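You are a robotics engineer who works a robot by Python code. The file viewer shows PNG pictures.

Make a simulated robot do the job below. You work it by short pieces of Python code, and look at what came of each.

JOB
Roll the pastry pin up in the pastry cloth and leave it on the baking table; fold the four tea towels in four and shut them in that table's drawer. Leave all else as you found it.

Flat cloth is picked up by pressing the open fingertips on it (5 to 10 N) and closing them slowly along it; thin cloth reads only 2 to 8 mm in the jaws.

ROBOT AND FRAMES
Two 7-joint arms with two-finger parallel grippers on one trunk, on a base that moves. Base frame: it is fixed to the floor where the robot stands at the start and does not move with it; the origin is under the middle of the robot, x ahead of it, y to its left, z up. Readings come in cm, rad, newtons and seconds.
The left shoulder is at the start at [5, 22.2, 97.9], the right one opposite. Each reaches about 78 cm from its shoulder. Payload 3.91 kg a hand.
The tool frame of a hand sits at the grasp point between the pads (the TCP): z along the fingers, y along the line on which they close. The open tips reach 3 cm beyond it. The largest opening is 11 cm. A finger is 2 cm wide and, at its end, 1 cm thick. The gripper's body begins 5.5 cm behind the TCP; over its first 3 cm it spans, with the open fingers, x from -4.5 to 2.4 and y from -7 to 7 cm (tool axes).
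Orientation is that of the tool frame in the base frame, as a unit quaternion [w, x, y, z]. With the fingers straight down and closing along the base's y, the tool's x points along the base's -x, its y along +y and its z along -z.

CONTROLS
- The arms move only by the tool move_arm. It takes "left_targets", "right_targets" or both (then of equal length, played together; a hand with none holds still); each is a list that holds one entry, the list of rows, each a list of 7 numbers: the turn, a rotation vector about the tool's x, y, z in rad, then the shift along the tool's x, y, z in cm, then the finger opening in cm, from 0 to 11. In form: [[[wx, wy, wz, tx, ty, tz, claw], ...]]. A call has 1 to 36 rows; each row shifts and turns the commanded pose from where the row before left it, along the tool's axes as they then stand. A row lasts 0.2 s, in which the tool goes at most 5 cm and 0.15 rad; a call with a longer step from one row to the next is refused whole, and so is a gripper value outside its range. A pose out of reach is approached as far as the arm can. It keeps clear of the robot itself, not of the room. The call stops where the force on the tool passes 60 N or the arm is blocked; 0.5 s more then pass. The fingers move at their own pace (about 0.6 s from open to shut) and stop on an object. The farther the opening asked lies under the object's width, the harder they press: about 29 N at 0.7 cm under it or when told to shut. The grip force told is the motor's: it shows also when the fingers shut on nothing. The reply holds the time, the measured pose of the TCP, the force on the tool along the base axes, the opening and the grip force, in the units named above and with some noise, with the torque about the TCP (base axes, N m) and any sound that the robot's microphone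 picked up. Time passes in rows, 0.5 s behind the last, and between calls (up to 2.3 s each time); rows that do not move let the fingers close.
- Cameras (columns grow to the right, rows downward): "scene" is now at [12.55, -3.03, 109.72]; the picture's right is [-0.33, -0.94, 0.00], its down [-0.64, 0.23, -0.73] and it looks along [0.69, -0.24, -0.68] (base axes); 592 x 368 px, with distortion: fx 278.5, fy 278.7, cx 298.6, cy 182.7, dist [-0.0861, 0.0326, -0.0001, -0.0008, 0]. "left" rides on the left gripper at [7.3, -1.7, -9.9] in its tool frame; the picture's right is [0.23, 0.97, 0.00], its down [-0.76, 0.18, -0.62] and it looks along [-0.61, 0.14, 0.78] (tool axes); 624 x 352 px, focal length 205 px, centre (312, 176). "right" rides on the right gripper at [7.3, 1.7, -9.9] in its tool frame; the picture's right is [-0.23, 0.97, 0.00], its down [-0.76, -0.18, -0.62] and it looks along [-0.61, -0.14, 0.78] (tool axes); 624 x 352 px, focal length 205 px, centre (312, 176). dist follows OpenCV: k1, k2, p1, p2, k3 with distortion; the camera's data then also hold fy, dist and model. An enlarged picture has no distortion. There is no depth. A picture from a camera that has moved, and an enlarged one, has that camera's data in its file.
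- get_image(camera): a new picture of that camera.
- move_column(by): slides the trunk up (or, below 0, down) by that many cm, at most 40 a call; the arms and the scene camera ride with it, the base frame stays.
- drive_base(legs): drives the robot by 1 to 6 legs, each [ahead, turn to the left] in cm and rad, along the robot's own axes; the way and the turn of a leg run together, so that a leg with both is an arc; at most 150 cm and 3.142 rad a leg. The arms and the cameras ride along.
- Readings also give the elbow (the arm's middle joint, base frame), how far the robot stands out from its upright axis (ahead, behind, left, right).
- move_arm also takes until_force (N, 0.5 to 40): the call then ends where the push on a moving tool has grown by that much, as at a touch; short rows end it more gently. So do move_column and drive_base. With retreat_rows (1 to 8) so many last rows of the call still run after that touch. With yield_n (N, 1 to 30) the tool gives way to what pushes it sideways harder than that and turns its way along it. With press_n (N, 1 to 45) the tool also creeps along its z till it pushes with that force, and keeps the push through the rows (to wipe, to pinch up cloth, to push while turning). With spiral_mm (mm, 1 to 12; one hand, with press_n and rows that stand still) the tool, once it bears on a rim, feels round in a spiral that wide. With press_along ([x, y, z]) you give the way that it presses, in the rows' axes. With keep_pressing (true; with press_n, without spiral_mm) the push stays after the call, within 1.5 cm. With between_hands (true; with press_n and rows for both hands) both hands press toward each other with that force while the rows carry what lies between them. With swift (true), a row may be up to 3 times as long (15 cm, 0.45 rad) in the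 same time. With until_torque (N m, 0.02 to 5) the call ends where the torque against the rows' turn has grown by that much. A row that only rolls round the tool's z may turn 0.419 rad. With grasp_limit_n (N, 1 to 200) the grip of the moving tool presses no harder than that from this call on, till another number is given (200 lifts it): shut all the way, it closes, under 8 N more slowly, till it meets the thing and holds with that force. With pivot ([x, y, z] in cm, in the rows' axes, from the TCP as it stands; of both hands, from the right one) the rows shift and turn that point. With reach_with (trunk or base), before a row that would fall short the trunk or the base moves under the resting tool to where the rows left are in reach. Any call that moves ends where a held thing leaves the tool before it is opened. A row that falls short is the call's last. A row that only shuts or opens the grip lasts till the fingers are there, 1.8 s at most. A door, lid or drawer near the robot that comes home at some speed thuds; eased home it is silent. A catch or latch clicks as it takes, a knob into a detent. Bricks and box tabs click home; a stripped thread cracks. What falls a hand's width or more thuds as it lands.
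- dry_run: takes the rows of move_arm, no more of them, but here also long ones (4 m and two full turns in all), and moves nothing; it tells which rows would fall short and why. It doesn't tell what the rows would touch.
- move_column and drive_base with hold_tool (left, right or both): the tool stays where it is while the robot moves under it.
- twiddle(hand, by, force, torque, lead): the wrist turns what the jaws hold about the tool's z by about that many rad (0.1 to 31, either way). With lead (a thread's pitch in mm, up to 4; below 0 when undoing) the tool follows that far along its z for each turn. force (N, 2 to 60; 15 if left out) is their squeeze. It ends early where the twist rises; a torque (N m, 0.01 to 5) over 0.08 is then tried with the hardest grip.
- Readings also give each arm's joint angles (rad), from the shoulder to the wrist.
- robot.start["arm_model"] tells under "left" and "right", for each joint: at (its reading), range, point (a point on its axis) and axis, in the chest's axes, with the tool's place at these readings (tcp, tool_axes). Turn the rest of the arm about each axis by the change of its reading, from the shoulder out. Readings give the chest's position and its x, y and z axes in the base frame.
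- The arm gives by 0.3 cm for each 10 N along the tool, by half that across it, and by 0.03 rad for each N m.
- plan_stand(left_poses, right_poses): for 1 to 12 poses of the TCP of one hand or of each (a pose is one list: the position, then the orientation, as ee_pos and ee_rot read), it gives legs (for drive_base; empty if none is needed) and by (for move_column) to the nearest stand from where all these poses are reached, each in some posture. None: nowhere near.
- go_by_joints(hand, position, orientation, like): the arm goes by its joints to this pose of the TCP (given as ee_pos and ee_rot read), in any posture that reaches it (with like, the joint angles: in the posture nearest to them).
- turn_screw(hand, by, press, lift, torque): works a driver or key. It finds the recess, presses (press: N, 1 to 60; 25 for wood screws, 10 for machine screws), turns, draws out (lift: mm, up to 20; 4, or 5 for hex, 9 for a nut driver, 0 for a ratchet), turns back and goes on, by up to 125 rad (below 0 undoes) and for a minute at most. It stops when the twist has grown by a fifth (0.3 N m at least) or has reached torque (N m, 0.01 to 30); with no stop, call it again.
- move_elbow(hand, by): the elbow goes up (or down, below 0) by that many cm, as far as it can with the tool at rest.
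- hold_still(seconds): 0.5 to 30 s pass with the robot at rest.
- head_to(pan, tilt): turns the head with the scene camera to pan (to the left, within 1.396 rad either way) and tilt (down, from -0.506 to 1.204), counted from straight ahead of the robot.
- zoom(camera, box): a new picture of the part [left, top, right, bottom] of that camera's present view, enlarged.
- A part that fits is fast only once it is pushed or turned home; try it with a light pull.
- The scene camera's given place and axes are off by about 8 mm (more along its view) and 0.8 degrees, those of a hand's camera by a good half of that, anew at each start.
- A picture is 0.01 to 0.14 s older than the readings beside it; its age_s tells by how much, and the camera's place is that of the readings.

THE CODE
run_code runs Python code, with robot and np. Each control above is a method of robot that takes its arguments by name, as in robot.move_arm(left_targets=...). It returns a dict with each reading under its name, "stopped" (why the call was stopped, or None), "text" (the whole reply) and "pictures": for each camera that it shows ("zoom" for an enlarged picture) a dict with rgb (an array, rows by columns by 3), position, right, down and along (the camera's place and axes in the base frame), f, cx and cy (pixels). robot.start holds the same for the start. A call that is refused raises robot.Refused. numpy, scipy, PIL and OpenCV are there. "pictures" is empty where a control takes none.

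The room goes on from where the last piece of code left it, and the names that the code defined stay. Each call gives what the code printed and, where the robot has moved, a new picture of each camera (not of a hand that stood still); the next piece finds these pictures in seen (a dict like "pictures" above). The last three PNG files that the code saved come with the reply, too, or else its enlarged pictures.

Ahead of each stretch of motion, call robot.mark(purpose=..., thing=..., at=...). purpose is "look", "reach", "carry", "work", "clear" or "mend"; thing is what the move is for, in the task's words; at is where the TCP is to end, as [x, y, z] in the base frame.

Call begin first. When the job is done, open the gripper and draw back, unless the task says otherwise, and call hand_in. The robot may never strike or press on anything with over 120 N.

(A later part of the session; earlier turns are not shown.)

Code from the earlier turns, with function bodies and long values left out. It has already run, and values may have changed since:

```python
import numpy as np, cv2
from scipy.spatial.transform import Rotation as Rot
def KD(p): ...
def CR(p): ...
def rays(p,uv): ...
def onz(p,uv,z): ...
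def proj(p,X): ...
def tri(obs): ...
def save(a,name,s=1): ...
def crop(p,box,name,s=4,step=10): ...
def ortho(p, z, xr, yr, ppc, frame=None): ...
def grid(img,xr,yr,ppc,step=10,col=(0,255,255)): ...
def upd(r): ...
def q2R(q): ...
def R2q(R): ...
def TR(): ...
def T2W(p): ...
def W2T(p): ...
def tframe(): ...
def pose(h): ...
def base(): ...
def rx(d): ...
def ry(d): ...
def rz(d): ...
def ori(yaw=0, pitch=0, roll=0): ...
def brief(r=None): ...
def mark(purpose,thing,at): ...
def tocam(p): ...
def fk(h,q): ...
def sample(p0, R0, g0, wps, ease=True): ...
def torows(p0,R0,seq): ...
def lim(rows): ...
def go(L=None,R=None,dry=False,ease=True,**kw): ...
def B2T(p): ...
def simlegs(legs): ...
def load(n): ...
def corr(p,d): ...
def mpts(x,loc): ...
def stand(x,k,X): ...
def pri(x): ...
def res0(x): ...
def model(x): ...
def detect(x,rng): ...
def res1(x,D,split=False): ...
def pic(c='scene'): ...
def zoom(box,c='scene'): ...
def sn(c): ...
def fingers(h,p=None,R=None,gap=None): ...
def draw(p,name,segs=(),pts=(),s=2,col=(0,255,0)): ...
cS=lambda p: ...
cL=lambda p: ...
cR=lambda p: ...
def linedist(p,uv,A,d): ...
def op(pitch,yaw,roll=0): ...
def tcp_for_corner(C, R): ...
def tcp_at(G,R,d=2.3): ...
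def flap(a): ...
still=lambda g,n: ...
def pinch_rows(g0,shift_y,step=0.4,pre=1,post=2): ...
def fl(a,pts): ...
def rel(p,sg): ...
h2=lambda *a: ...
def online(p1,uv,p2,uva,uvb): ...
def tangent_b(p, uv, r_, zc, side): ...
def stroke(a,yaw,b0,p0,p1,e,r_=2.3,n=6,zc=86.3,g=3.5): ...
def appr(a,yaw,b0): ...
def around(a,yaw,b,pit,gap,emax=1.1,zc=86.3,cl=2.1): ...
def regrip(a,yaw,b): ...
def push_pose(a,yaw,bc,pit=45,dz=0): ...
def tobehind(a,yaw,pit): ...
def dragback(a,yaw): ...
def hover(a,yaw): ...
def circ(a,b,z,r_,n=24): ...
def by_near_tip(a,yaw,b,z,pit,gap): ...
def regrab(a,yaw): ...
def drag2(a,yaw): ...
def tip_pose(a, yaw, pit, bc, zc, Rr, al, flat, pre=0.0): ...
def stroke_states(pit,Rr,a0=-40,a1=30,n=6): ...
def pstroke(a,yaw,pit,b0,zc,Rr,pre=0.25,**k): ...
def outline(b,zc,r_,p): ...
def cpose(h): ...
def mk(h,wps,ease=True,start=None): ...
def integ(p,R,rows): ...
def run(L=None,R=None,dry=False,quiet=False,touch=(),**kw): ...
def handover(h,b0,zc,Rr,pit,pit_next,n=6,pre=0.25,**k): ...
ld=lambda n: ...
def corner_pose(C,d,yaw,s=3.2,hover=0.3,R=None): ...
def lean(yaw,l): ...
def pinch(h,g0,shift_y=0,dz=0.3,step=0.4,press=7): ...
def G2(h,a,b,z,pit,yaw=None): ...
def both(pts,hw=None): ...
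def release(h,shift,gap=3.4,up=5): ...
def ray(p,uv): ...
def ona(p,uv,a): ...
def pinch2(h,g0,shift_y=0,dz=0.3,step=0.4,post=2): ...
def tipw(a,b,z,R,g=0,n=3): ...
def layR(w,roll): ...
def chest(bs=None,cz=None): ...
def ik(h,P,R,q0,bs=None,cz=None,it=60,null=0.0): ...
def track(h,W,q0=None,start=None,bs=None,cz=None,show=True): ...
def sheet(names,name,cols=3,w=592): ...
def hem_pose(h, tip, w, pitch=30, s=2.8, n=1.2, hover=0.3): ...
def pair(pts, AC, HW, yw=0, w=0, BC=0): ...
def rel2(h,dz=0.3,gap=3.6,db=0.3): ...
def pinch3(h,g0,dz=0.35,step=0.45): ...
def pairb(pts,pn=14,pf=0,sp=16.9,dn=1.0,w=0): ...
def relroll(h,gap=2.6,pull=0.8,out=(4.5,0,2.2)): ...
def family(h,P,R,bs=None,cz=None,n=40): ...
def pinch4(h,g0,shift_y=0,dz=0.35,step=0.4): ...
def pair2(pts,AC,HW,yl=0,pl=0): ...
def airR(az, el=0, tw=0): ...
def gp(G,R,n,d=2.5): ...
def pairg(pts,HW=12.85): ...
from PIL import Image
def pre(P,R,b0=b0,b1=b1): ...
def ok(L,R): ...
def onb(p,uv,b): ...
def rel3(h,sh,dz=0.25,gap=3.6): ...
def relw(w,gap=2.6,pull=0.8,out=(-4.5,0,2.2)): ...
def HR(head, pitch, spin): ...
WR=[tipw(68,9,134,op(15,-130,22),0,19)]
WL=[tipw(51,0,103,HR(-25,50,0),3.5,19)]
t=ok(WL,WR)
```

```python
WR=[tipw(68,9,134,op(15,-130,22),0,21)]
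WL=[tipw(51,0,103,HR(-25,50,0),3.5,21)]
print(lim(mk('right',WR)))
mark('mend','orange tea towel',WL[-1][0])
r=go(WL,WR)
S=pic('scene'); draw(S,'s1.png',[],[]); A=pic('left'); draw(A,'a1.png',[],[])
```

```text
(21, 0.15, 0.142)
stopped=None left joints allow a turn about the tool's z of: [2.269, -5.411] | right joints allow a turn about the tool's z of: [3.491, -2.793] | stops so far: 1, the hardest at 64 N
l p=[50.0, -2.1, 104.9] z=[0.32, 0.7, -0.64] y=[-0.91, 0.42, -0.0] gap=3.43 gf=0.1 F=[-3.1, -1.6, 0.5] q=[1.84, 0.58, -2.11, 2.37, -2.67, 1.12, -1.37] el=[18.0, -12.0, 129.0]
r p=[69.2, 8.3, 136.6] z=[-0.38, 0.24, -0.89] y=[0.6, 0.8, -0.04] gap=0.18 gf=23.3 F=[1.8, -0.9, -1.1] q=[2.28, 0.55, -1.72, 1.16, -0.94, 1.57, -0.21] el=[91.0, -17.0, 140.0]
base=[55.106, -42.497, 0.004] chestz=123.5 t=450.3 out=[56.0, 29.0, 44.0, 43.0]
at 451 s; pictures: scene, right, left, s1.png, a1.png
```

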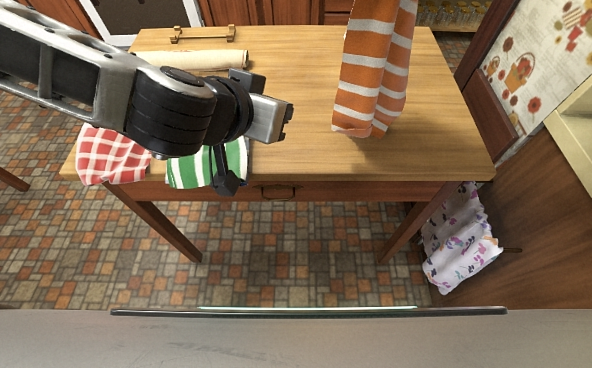

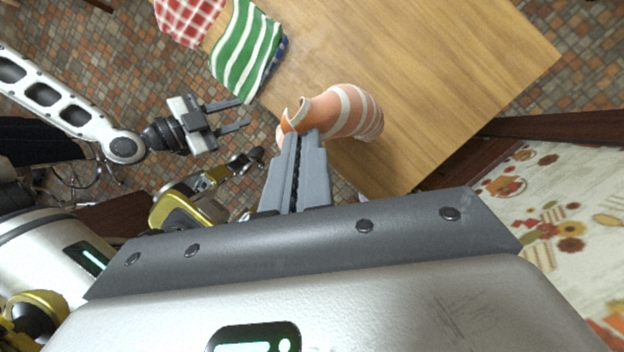

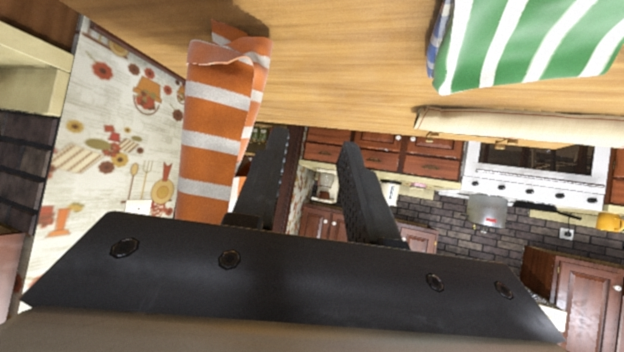

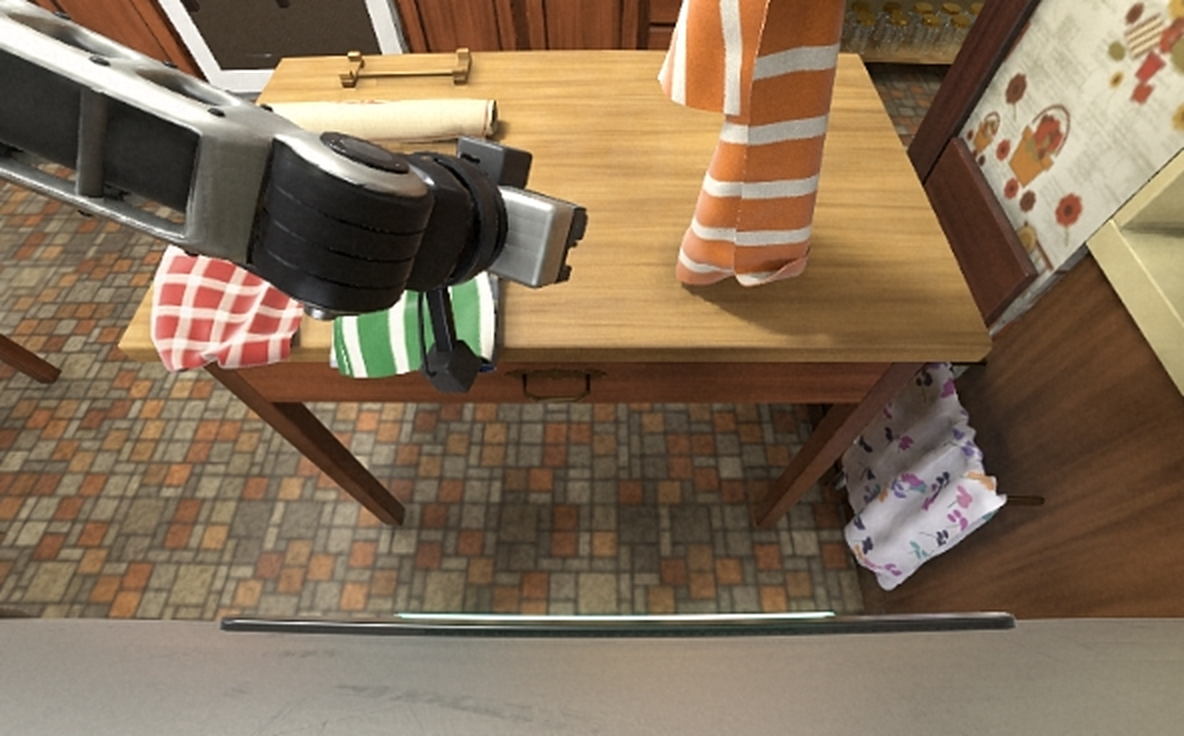

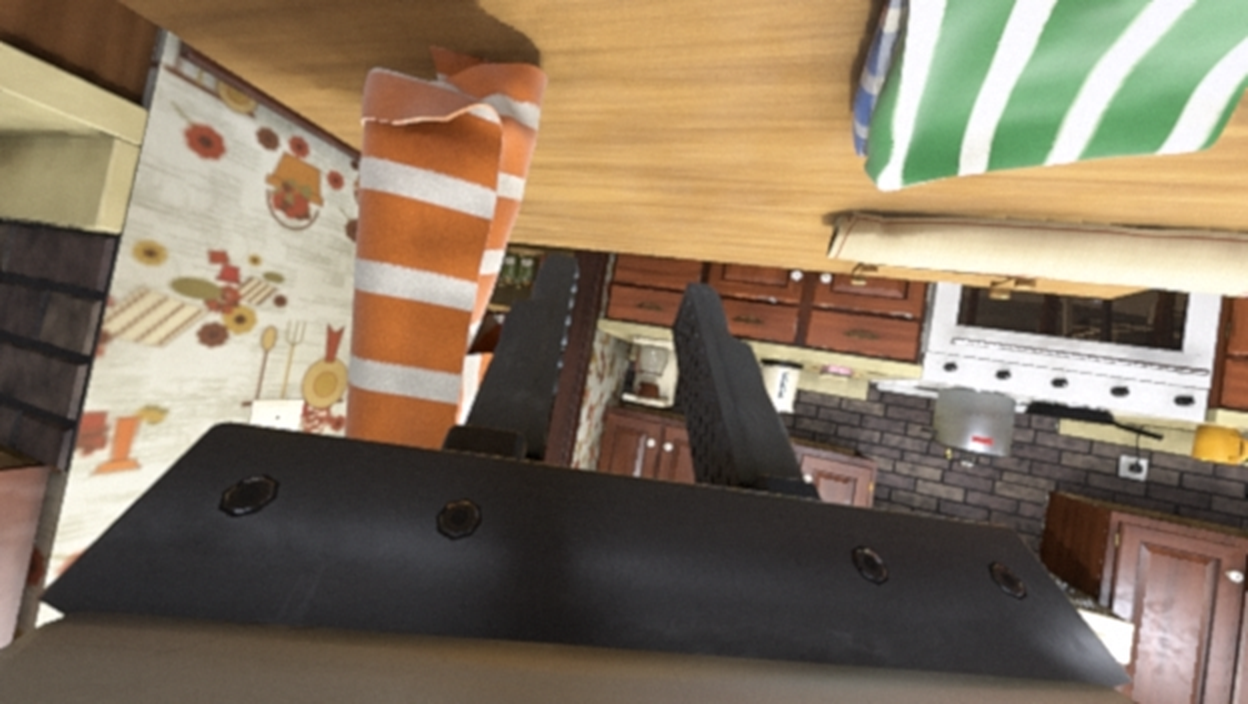

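```python
def sv(z,n,k=2): Image.fromarray(z['rgb'].astype(np.uint8)).resize((int(z['rgb'].shape[1]*k),int(z['rgb'].shape[0]*k)),Image.LANCZOS).save(n+'.png')
S=pic('scene'); Z1=zoom((290,0,460,150)); sv(Z1,'z1')
Z2=zoom((240,60,400,170),'right'); sv(Z2,'z2')
Z3=zoom((130,0,370,230),'left'); sv(Z3,'z3')
```

```text
at 455 s; pictures: z1.png, z2.png, z3.png
```

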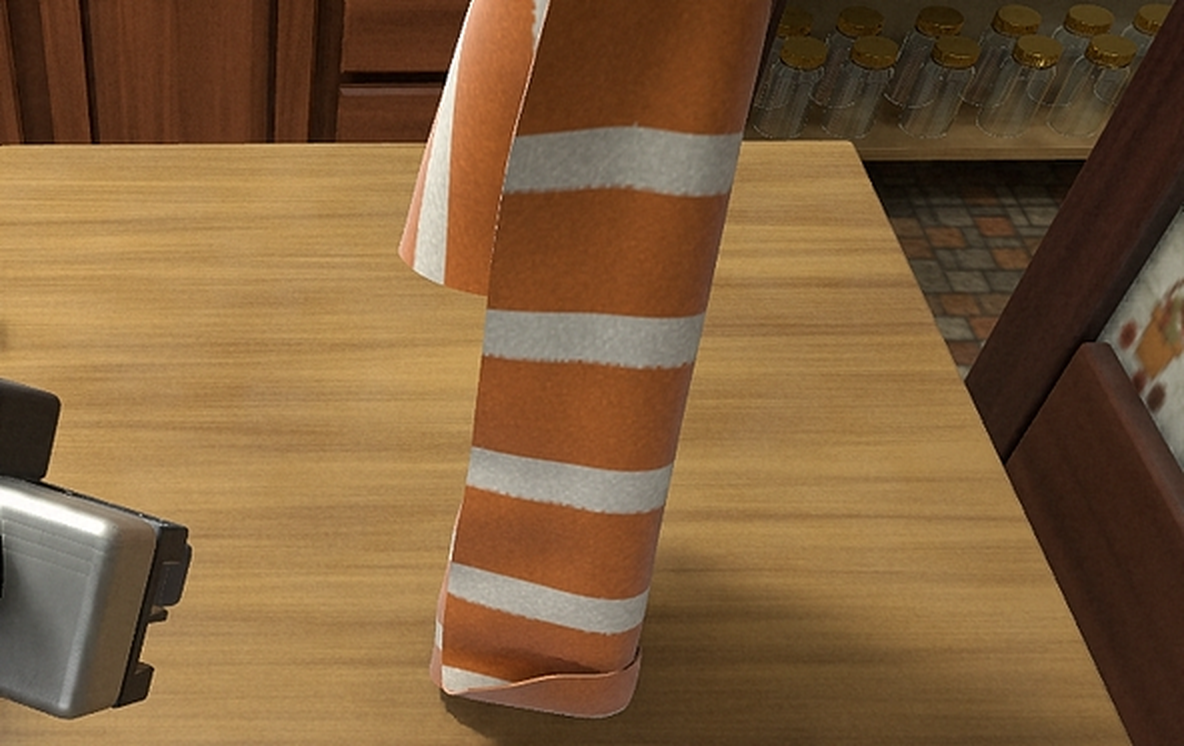

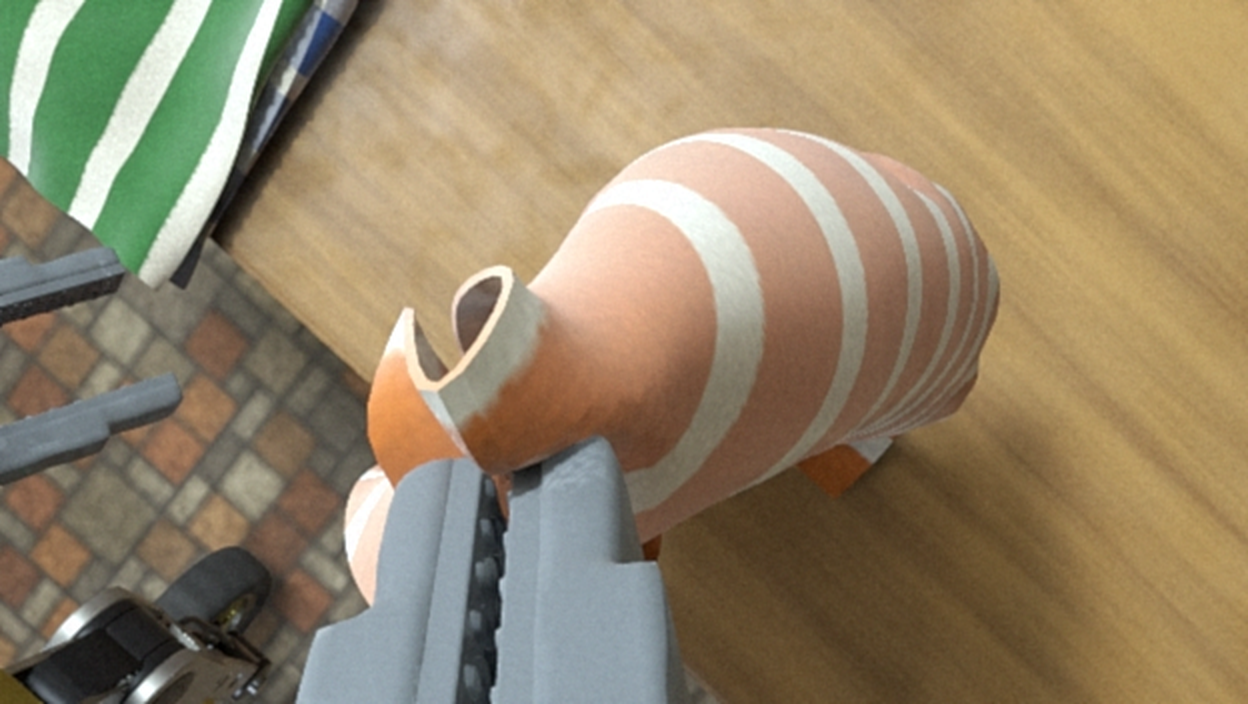

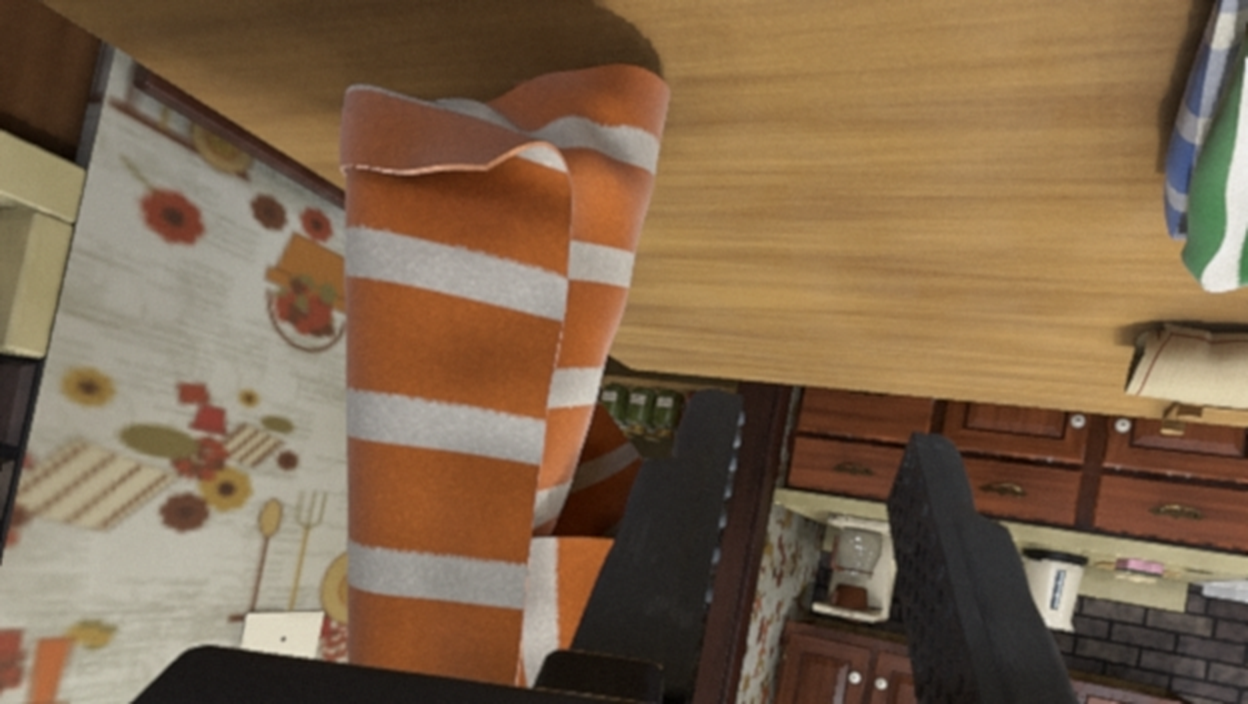

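```python
S=pic('scene'); Z1=zoom((320,0,400,70)); sv(Z1,'z1')
Z3=zoom((215,125,305,215),'left'); sv(Z3,'z3')
A=pic('left'); draw(A,'a1.png',[],[])
```

```text
at 456 s; pictures: z1.png, z3.png, a1.png
```

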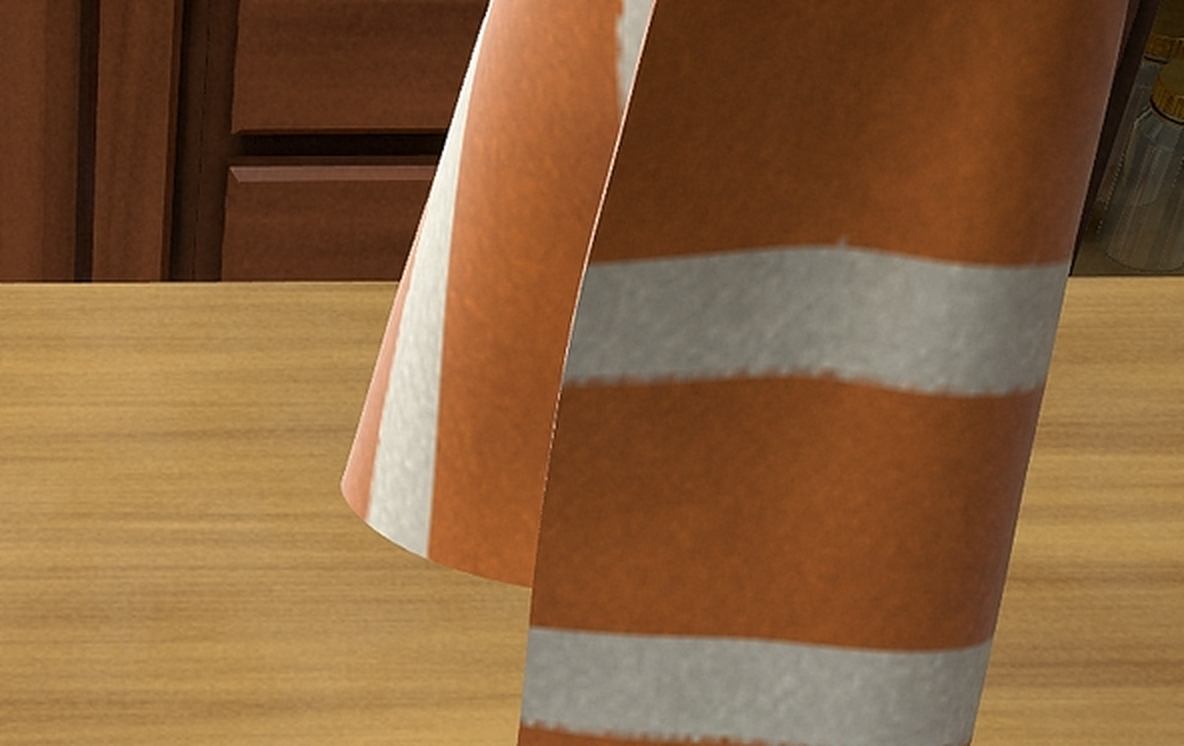

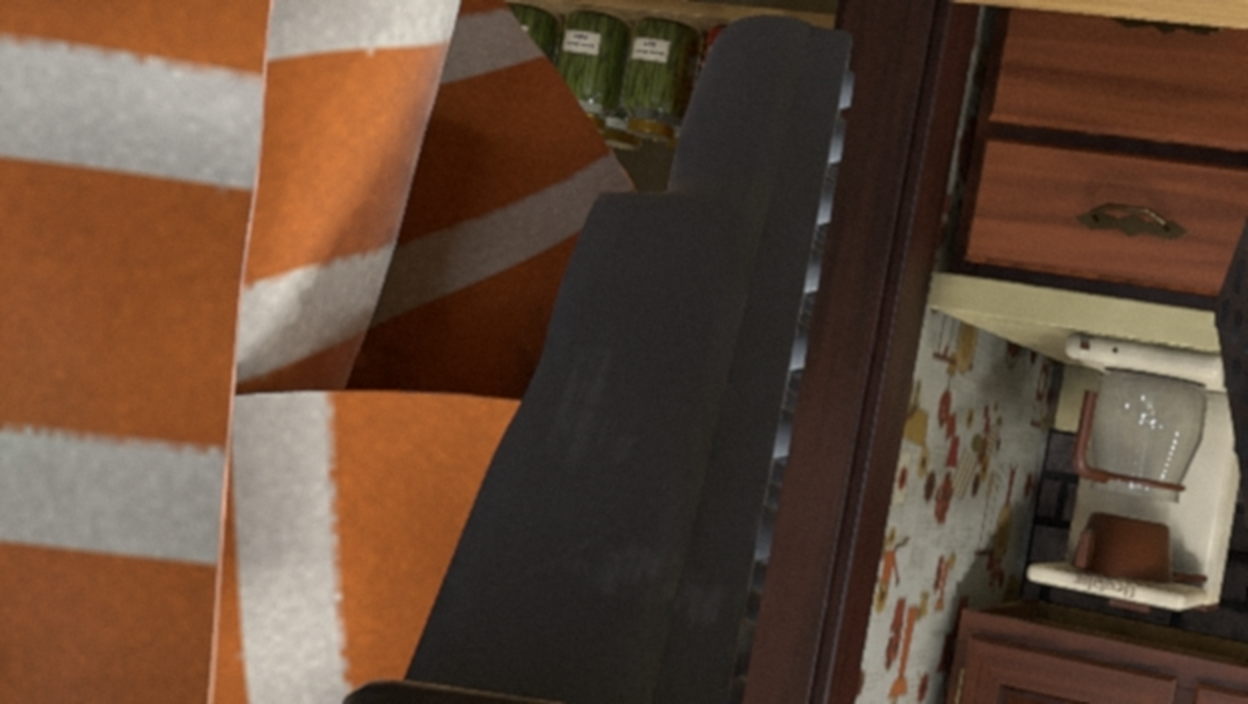

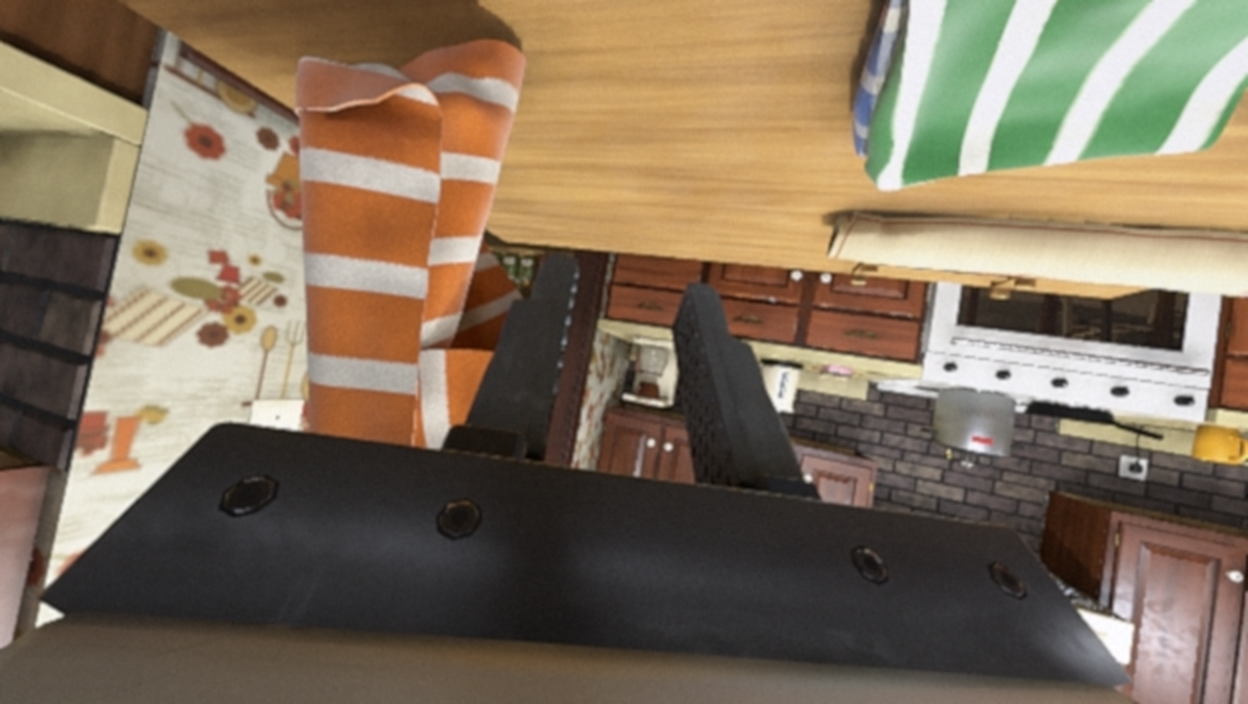

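```python
print(tri([(Z1,(530/2,587/2)),(Z3,(335/2,391/2))]))
print(tri([(Z1,(530/2,587/2)),(Z3,(400/2,390/2))]))
print(tri([(Z1,(480/2,575/2)),(Z3,(500/2,398/2))]))
print('front edge',tri([(Z1,(531/2,627/2)),(Z3,(222/2,450/2))]), tri([(Z1,(563/2,385/2)),(Z3,(215/2,563/2))]))
for z in (100,101,102,103): print(z,np.round(onz(Z1,(342/2,485/2),z),1),np.round(onz(Z1,(428/2,557/2),z),1))
B=pic('right'); Z2=zoom((255,95,315,165),'right'); sv(Z2,'z2')
```

```text
(array([ 63.77872313,   8.27171413, 106.42854926]), [0.5, 0.5])
(array([ 63.74775633,   9.28412624, 106.07462625]), [0.17, 0.17])
(array([ 62.90390873,  10.37880891, 105.80318465]), [0.09, 0.09])
front edge (array([ 63.35108286,   5.75431774, 107.40800201]), [0.49, 0.49]) (array([ 64.04042367,   7.5339401 , 109.61852653]), [1.13, 1.13])
100 [ 62.1  22.4 100. ] [ 63.7  19.8 100. ]
101 [ 61.9  20.8 101. ] [ 63.4  18.3 101. ]
102 [ 61.7  19.1 102. ] [ 63.2  16.7 102. ]
103 [ 61.4  17.5 103. ] [ 62.9  15.2 103. ]
at 456 s; pictures: z2.png
```

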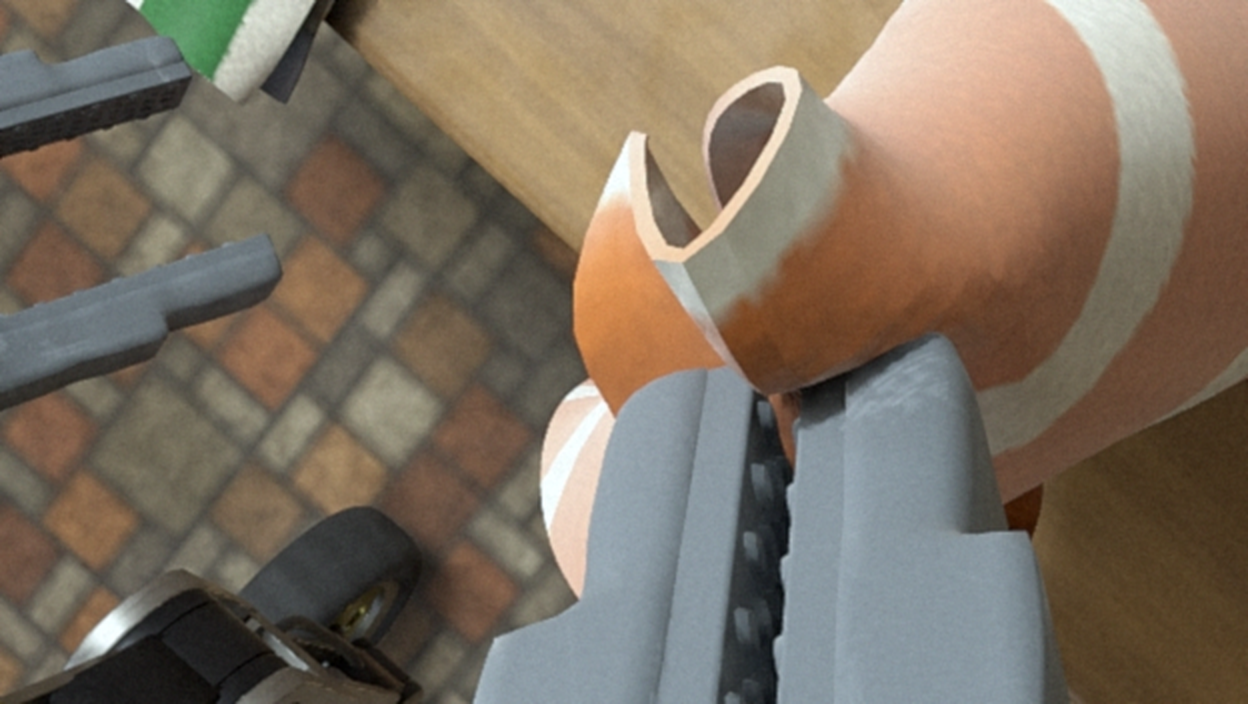

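```python
WL=[tipw(54,7.5,105.5,HR(-55,54,0),9,6)]
t=ok(WL,None); print(t); track('left',WL)
if 'every row is in reach' in t:
    mark('mend','orange tea towel',WL[-1][0])
    r=go(WL,None)
    A=pic('left'); draw(A,'a1.png',[],[]); S=pic('scene'); Z1=zoom((290,0,420,100)); sv(Z1,'z1')
```

```text
every row is in reach
6 [ 2.02  0.59 -2.31  1.97 -2.53  0.19 -1.86] 0.0 0.0 [ 17. -14. 133.]
stopped=None left joints allow a turn about the tool's z of: [1.396, -6.283] | stops so far: 1, the hardest at 64 N
l p=[52.1, 6.1, 107.3] z=[0.66, 0.46, -0.59] y=[-0.57, 0.82, -0.0] gap=9.04 gf=0.0 F=[-2.6, -3.4, 0.3] q=[1.94, 0.64, -2.2, 1.96, -2.26, 0.25, -2.18] el=[16.0, -14.0, 131.0]
r p=[69.2, 8.3, 136.6] z=[-0.38, 0.24, -0.9] y=[0.6, 0.8, -0.04] gap=0.18 gf=23.0 F=[0.3, -1.2, -1.4] q=[2.28, 0.55, -1.72, 1.16, -0.94, 1.57, -0.21] el=[91.0, -17.0, 140.0]
base=[55.106, -42.497, 0.004] chestz=123.5 t=458.1 out=[56.0, 29.0, 46.0, 43.0]
at 459 s; pictures: scene, left, a1.png, z1.png
```

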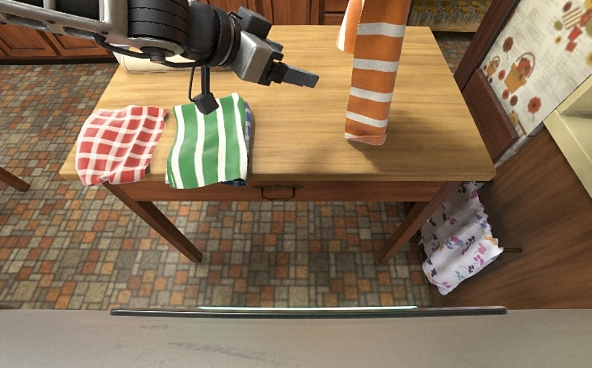

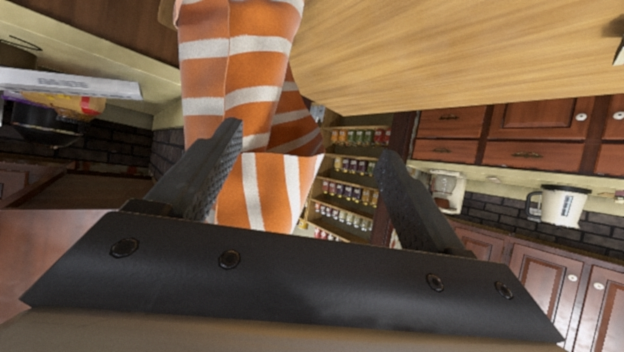

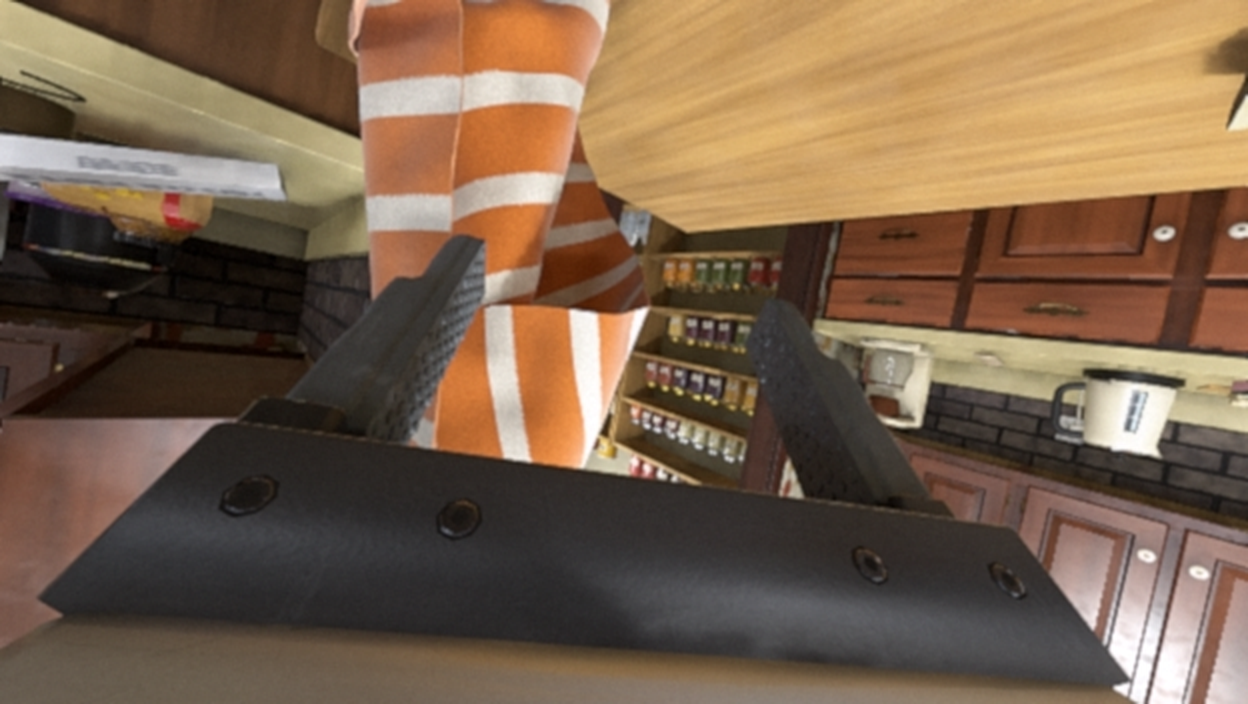

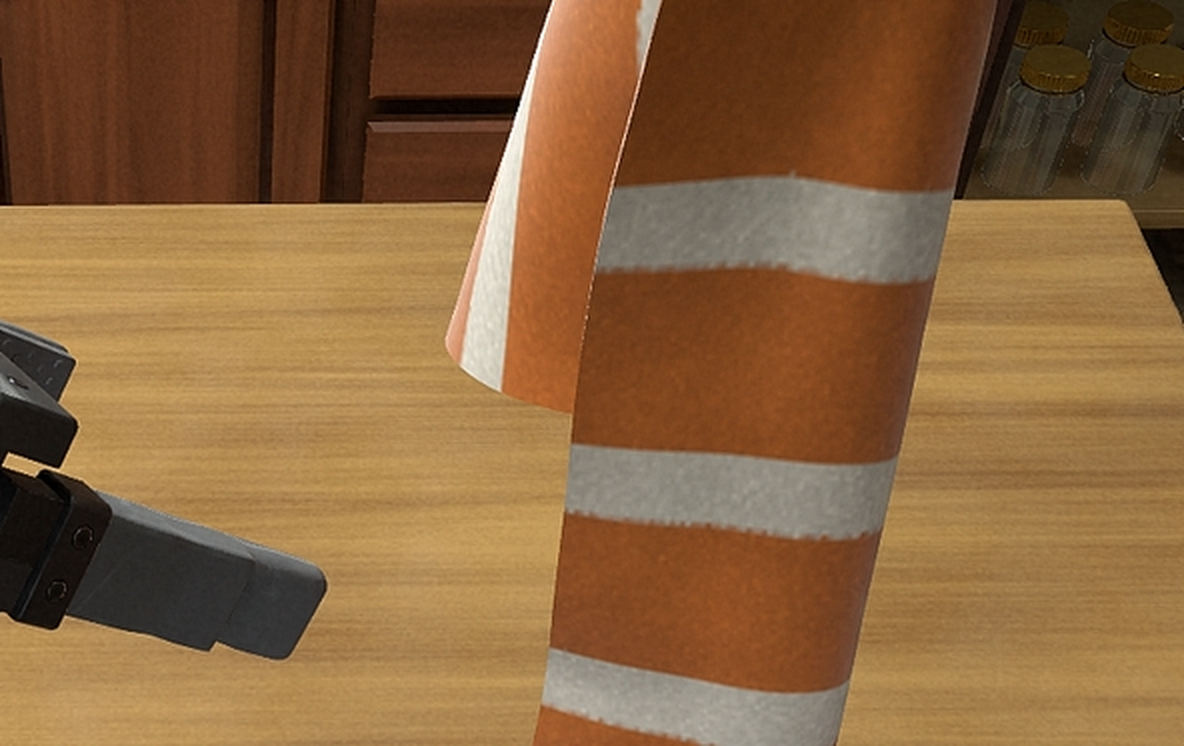

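```python
Z3=zoom((170,110,350,240),'left'); sv(Z3,'z3')
a=tri([(Z1,(460/2,362/2)),(A,(598/2,312/2))]); b=tri([(Z1,(502/2,390/2)),(A,(570/2,308/2))]); print(a,b)
print('front edge',tri([(Z1,(571/2,443/2)),(A,(470/2,270/2))]), tri([(Z1,(549/2,649/2)),(A,(451/2,232/2))]), tri([(Z1,(540/2,706/2)),(A,(452/2,196/2))]))
print(A['position'])
for u in [(485,306),(512,306),(645,308),(415,306)]:
    o=np.array(A['position']); X=onb(A,(u[0]/2,u[1]/2),10); print(u,np.round(X,1),np.round((X-o)/np.linalg.norm(X-o),3))
```

```text
(array([ 61.09668029,  12.28278666, 105.73939421]), [0.04, 0.04]) (array([ 62.00205896,  11.07337451, 105.79445195]), [0.02, 0.02])
front edge (array([ 63.26581203,   6.73488516, 105.92678942]), [1.16, 1.16]) (array([ 62.8370392 ,   4.67808149, 103.55355519]), [0.1, 0.1]) (array([ 62.83772872,   4.47723036, 102.05056813]), [0.1, 0.1])
[ 43.83480162  -1.45458226 106.78072464]
(485, 306) [ 70.1  10.  106.4] [ 0.917  0.4   -0.012]
(512, 306) [ 66.4  10.  106.2] [ 0.891  0.453 -0.024]
(645, 308) [ 55.4  10.  105.5] [ 0.708  0.702 -0.079]
(415, 306) [ 85.2  10.  107.5] [0.964 0.267 0.016]
at 459 s; pictures: z3.png
```

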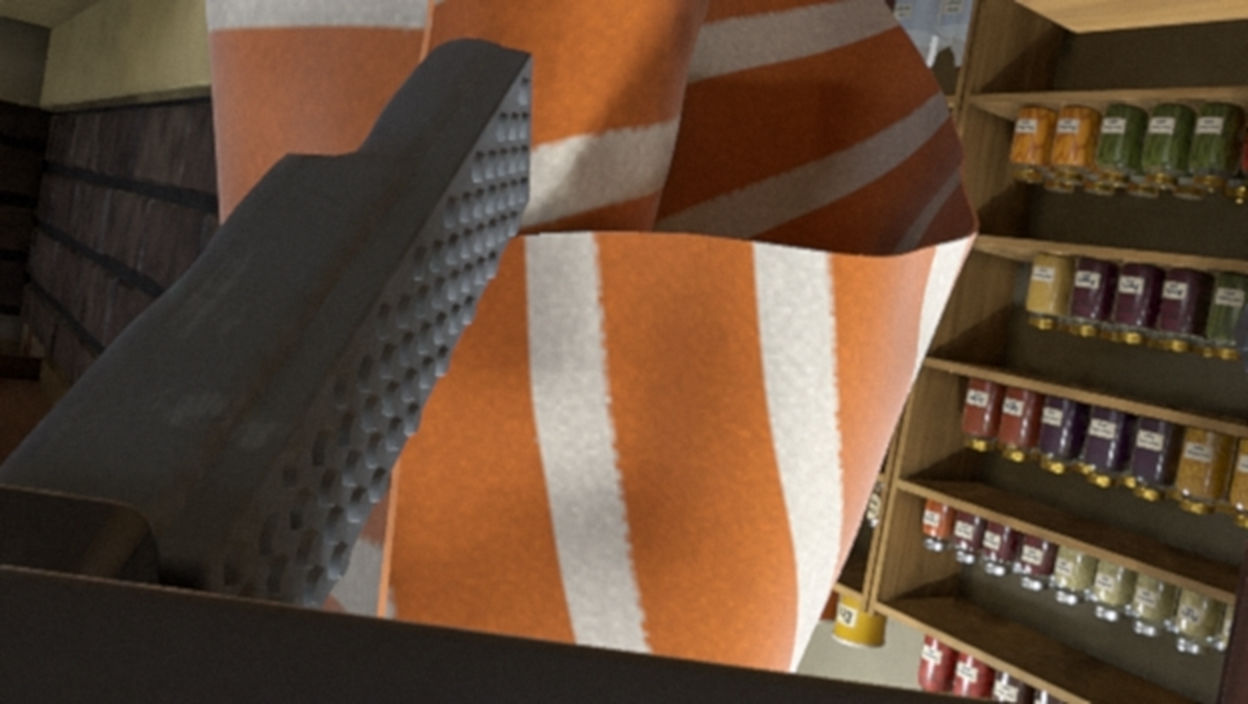

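```python
Rp=HR(-72,56,0)
WL=[tipw(57,11.8,108,Rp,10.6,4),tipw(64.3,14.2,107.3,Rp,10.6,3)]
WL+=[tipw(64.3,14.2,107.3,Rp,0,4)]
print(ok(WL,None)); q,_=track('left',WL)
P,Rr_=WL[1][:2]
A=pic('left'); S=pic('scene')
pts=[P+Rr_[:,2]*3+Rr_[:,1]*5.3,P+Rr_[:,2]*3-Rr_[:,1]*5.3]; print(np.round(pts,1))
for u in [(940,95),(880,0),(700,60),(975,232),(660,225)]:
    o=np.array(Z3['position']); X=onb(Z3,(u[0]/2,u[1]/2),19); print(u,np.round(X,1))
```

```text
every row is in reach
4 [ 2.12  0.31 -2.54  1.57 -2.46 -0.41 -1.88] 0.0 0.0 [ 25. -12. 137.]
7 [ 2.03  0.09 -2.5   1.35 -2.42 -0.41 -1.78] 0.0 0.0 [ 31. -10. 135.]
11 [ 2.03  0.09 -2.5   1.35 -2.42 -0.41 -1.78] 0.0 0.0 [ 31. -10. 135.]
[[ 62.7  19.2 107.3]
 [ 65.9   9.2 107.3]]
(940, 95) [ 66.3  19.  100.7]
(880, 0) [69.6 19.  97.8]
(700, 60) [79.  19.  99.1]
(975, 232) [ 64.   19.  104.3]
(660, 225) [ 79.8  19.  105.1]
at 459 s; pictures: scene
```

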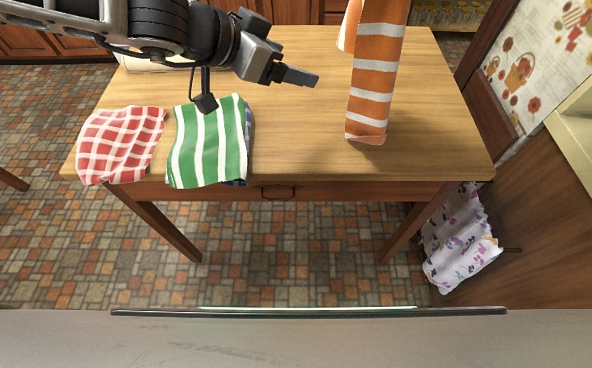

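```python
Rp=HR(-66,40,0)
WL=[tipw(57.5,11.5,110,Rp,10.8,4),tipw(64.6,14.3,106.9,Rp,10.8,3)]
t=ok(WL,None); print(t); q,_=track('left',WL)
if 'every row is in reach' in t and q[5]>0.1:
    mark('mend','orange tea towel',WL[-1][0])
    r=go(WL,None)
    A=pic('left'); draw(A,'a1.png',[],[]); S=pic('scene'); Z1=zoom((270,0,420,100)); sv(Z1,'z1')
```

```text
left hand would fall short: row 3, 4 (row 3: joint 3, 5 at its end (1 is at the shoulder); short by 1.9 cm and 0.087 rad; another posture of the arm reaches the last pose; with reach_with the robot looks for a place from which the rows are in reach)
4 [ 2.25  0.19 -2.54  1.6  -2.83 -0.33 -1.29] 1.4 0.11 [ 28. -14. 141.]
7 [ 2.12 -0.03 -2.54  1.34 -2.83 -0.37 -1.18] 0.9 0.08 [ 35. -11. 138.]
at 459 s; pictures: scene
```

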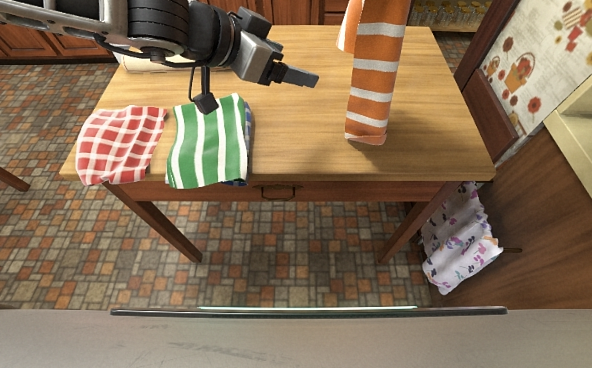

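```python
for hd,pt in [(-72,56),(-66,50),(-60,50),(-60,42),(-60,34),(-66,30),(-70,62),(-65,62)]:
    Rp=HR(hd,pt,0)
    W=[tipw(57.5,11.5,109,Rp,10.8,5),tipw(64.6,14.3,107,Rp,10.8,3)]
    W2=[tipw(52,10,116,HR(-50,45,0),0,5),tipw(50,20,116,HR(-45,40,0),0,4),tipw(50,8,97,HR(-55,35,0),0,7),tipw(50,19,86.5,HR(-60,30,0),0,6)]
    print(hd,pt,ok(W,None)[:90],'|',ok(W+W2,None)[:110])
```

```text
-72 56 every row is in reach | left hand would fall short: row 12, 13, 14, 15, 16, 18, 30 (row 12: joint 3, 5 at its end (1 is at the shoulde
-66 50 every row is in reach | left hand would fall short: row 12, 13, 14, 15, 16, 17, 29, 30 (row 12: joint 3, 5 at its end (1 is at the sho
-60 50 every row is in reach | left hand would fall short: row 12, 13, 14, 15, 16, 17, 29, 30 (row 12: joint 3, 5 at its end (1 is at the sho
-60 42 left hand would fall short: row 3 (row 3: joint 3 at its end (1 is at the shoulder); short | left hand would fall short: row 3, 11, 12, 13, 14, 15, 16, 17, 30 (row 3: joint 3 at its end (1 is at the shou
-60 34 left hand would fall short: row 4, 5, 8 (row 4: joint 7 at its end (1 is at the shoulder); | left hand would fall short: row 4, 5, 7, 19, 27, 28, 29, 30 (row 4: joint 7 at its end (1 is at the shoulder);
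-66 30 left hand would fall short: row 3, 4, 5, 7 (row 3: joint 7 at its end (1 is at the shoulde | left hand would fall short: row 3, 4, 5, 7 (row 3: joint 7 at its end (1 is at the shoulder); short by 1.4 cm 
-70 62 every row is in reach | left hand would fall short: row 12, 13, 14, 15, 16, 18, 30 (row 12: joint 3, 5 at its end (1 is at the shoulde
-65 62 every row is in reach | left hand would fall short: row 12, 13, 14, 15, 16, 17, 30 (row 12: joint 3, 5 at its end (1 is at the shoulde
at 459 s; pictures: scene
```

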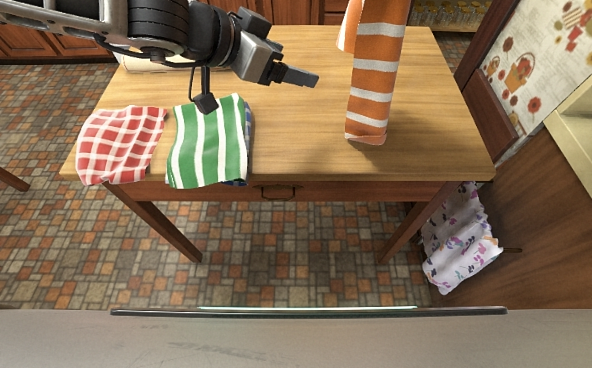

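```python
Rp=HR(-70,56,0)
W=[tipw(57.5,11.8,108.3,Rp,10.8,4),tipw(64.6,14.3,107.2,Rp,10.8,3)]
for v in [[(55,8,107,-52,55,4),(49,2,111,-36,46,4),(48,-4,118,-35,35,5)],[(55,8,107,-50,56,4),(49,2,110,-30,48,4),(48,-4,118,-25,35,5)]]:
    W2=[tipw(a,b,z,HR(h_,p_,0),0,n) for a,b,z,h_,p_,n in v]
    W3=[tipw(48,7,108,HR(-40,32,0),0,4),tipw(48,16,96,HR(-45,30,0),0,4),tipw(48,22,86.5,HR(-50,30,0),0,4)]
    print(ok(W+W2+W3,None)[:200])
WR2=[tipw(68,8,131,op(17,-100,18),0,5),tipw(71,3,126,op(24,-55,8),0,7),tipw(74,-4,119,op(30,-15,0),0,7),tipw(74,7,109,op(30,-15,0),0,4),tipw(74,16,97,op(30,-15,0),0,4),tipw(74,22,88,op(30,-15,0),0,4)]
print(ok(None,WR2),lim(mk('right',WR2))); track('right',WR2)
```

```text
left hand would fall short: row 29, 30, 31, 32 (row 29: joint 7 at its end (1 is at the shoulder); short by 2.9 cm and 0.017 rad; another posture of the arm reaches the last pose; with reach_with the 
left hand would fall short: row 29, 30, 31, 32 (row 29: joint 7 at its end (1 is at the shoulder); short by 2.8 cm and 0.017 rad; another posture of the arm reaches the last pose; with reach_with the 
every row is in reach (31, 4.58, 0.137)
5 [ 2.26  0.62 -1.69  1.37 -1.06  1.52 -0.62] 0.0 0.0 [ 93. -17. 139.]
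12 [ 2.28  0.82 -1.68  1.84 -1.28  1.5  -1.16] 0.0 0.0 [ 98. -20. 137.]
19 [ 2.28  1.01 -1.71  2.33 -1.49  1.52 -1.56] 0.0 0.0 [101. -24. 135.]
23 [ 1.98  0.88 -1.9   2.06 -1.84  1.25 -1.64] 0.0 0.0 [ 99. -18. 131.]
27 [ 1.69  0.68 -1.99  1.64 -2.    0.96 -1.71] 0.0 0.0 [ 95. -13. 126.]
31 [ 1.47  0.47 -2.    1.17 -1.96  0.75 -1.88] 0.0 0.0 [ 89. -10. 120.]
at 459 s; pictures: scene
```

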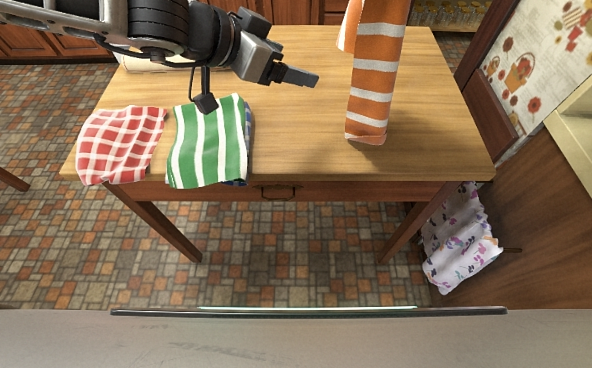

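```python
WL=W+[tipw(64.8,14.4,107.1,Rp,0,5),tipw(64.8,14.4,107.1,Rp,0,1)]
t=ok(WL,None); print(t)
if 'every row is in reach' in t:
    mark('mend','orange tea towel',WL[-1][0])
    r=go(WL,None)
    A=pic('left'); draw(A,'a1.png',[],[]); S=pic('scene'); Z1=zoom((270,0,420,100)); sv(Z1,'z1')
```

```text
every row is in reach
stopped=None left joints allow a turn about the tool's z of: [1.571, -4.887] | stops so far: 1, the hardest at 64 N
l p=[62.4, 13.5, 108.7] z=[0.77, 0.29, -0.57] y=[-0.34, 0.94, 0.0] gap=0.33 gf=3.1 F=[-2.2, -1.3, -0.6] q=[2.04, 0.05, -2.53, 1.35, -2.31, -0.39, -1.83] el=[32.0, -10.0, 136.0]
r p=[69.2, 8.3, 136.6] z=[-0.38, 0.24, -0.9] y=[0.6, 0.8, -0.04] gap=0.18 gf=22.9 F=[0.0, -0.9, -0.8] q=[2.28, 0.55, -1.72, 1.16, -0.94, 1.57, -0.21] el=[91.0, -17.0, 140.0]
base=[55.106, -42.497, 0.004] chestz=123.5 t=467.6 out=[60.0, 29.0, 29.0, 43.0]
at 468 s; pictures: scene, left, a1.png, z1.png
```

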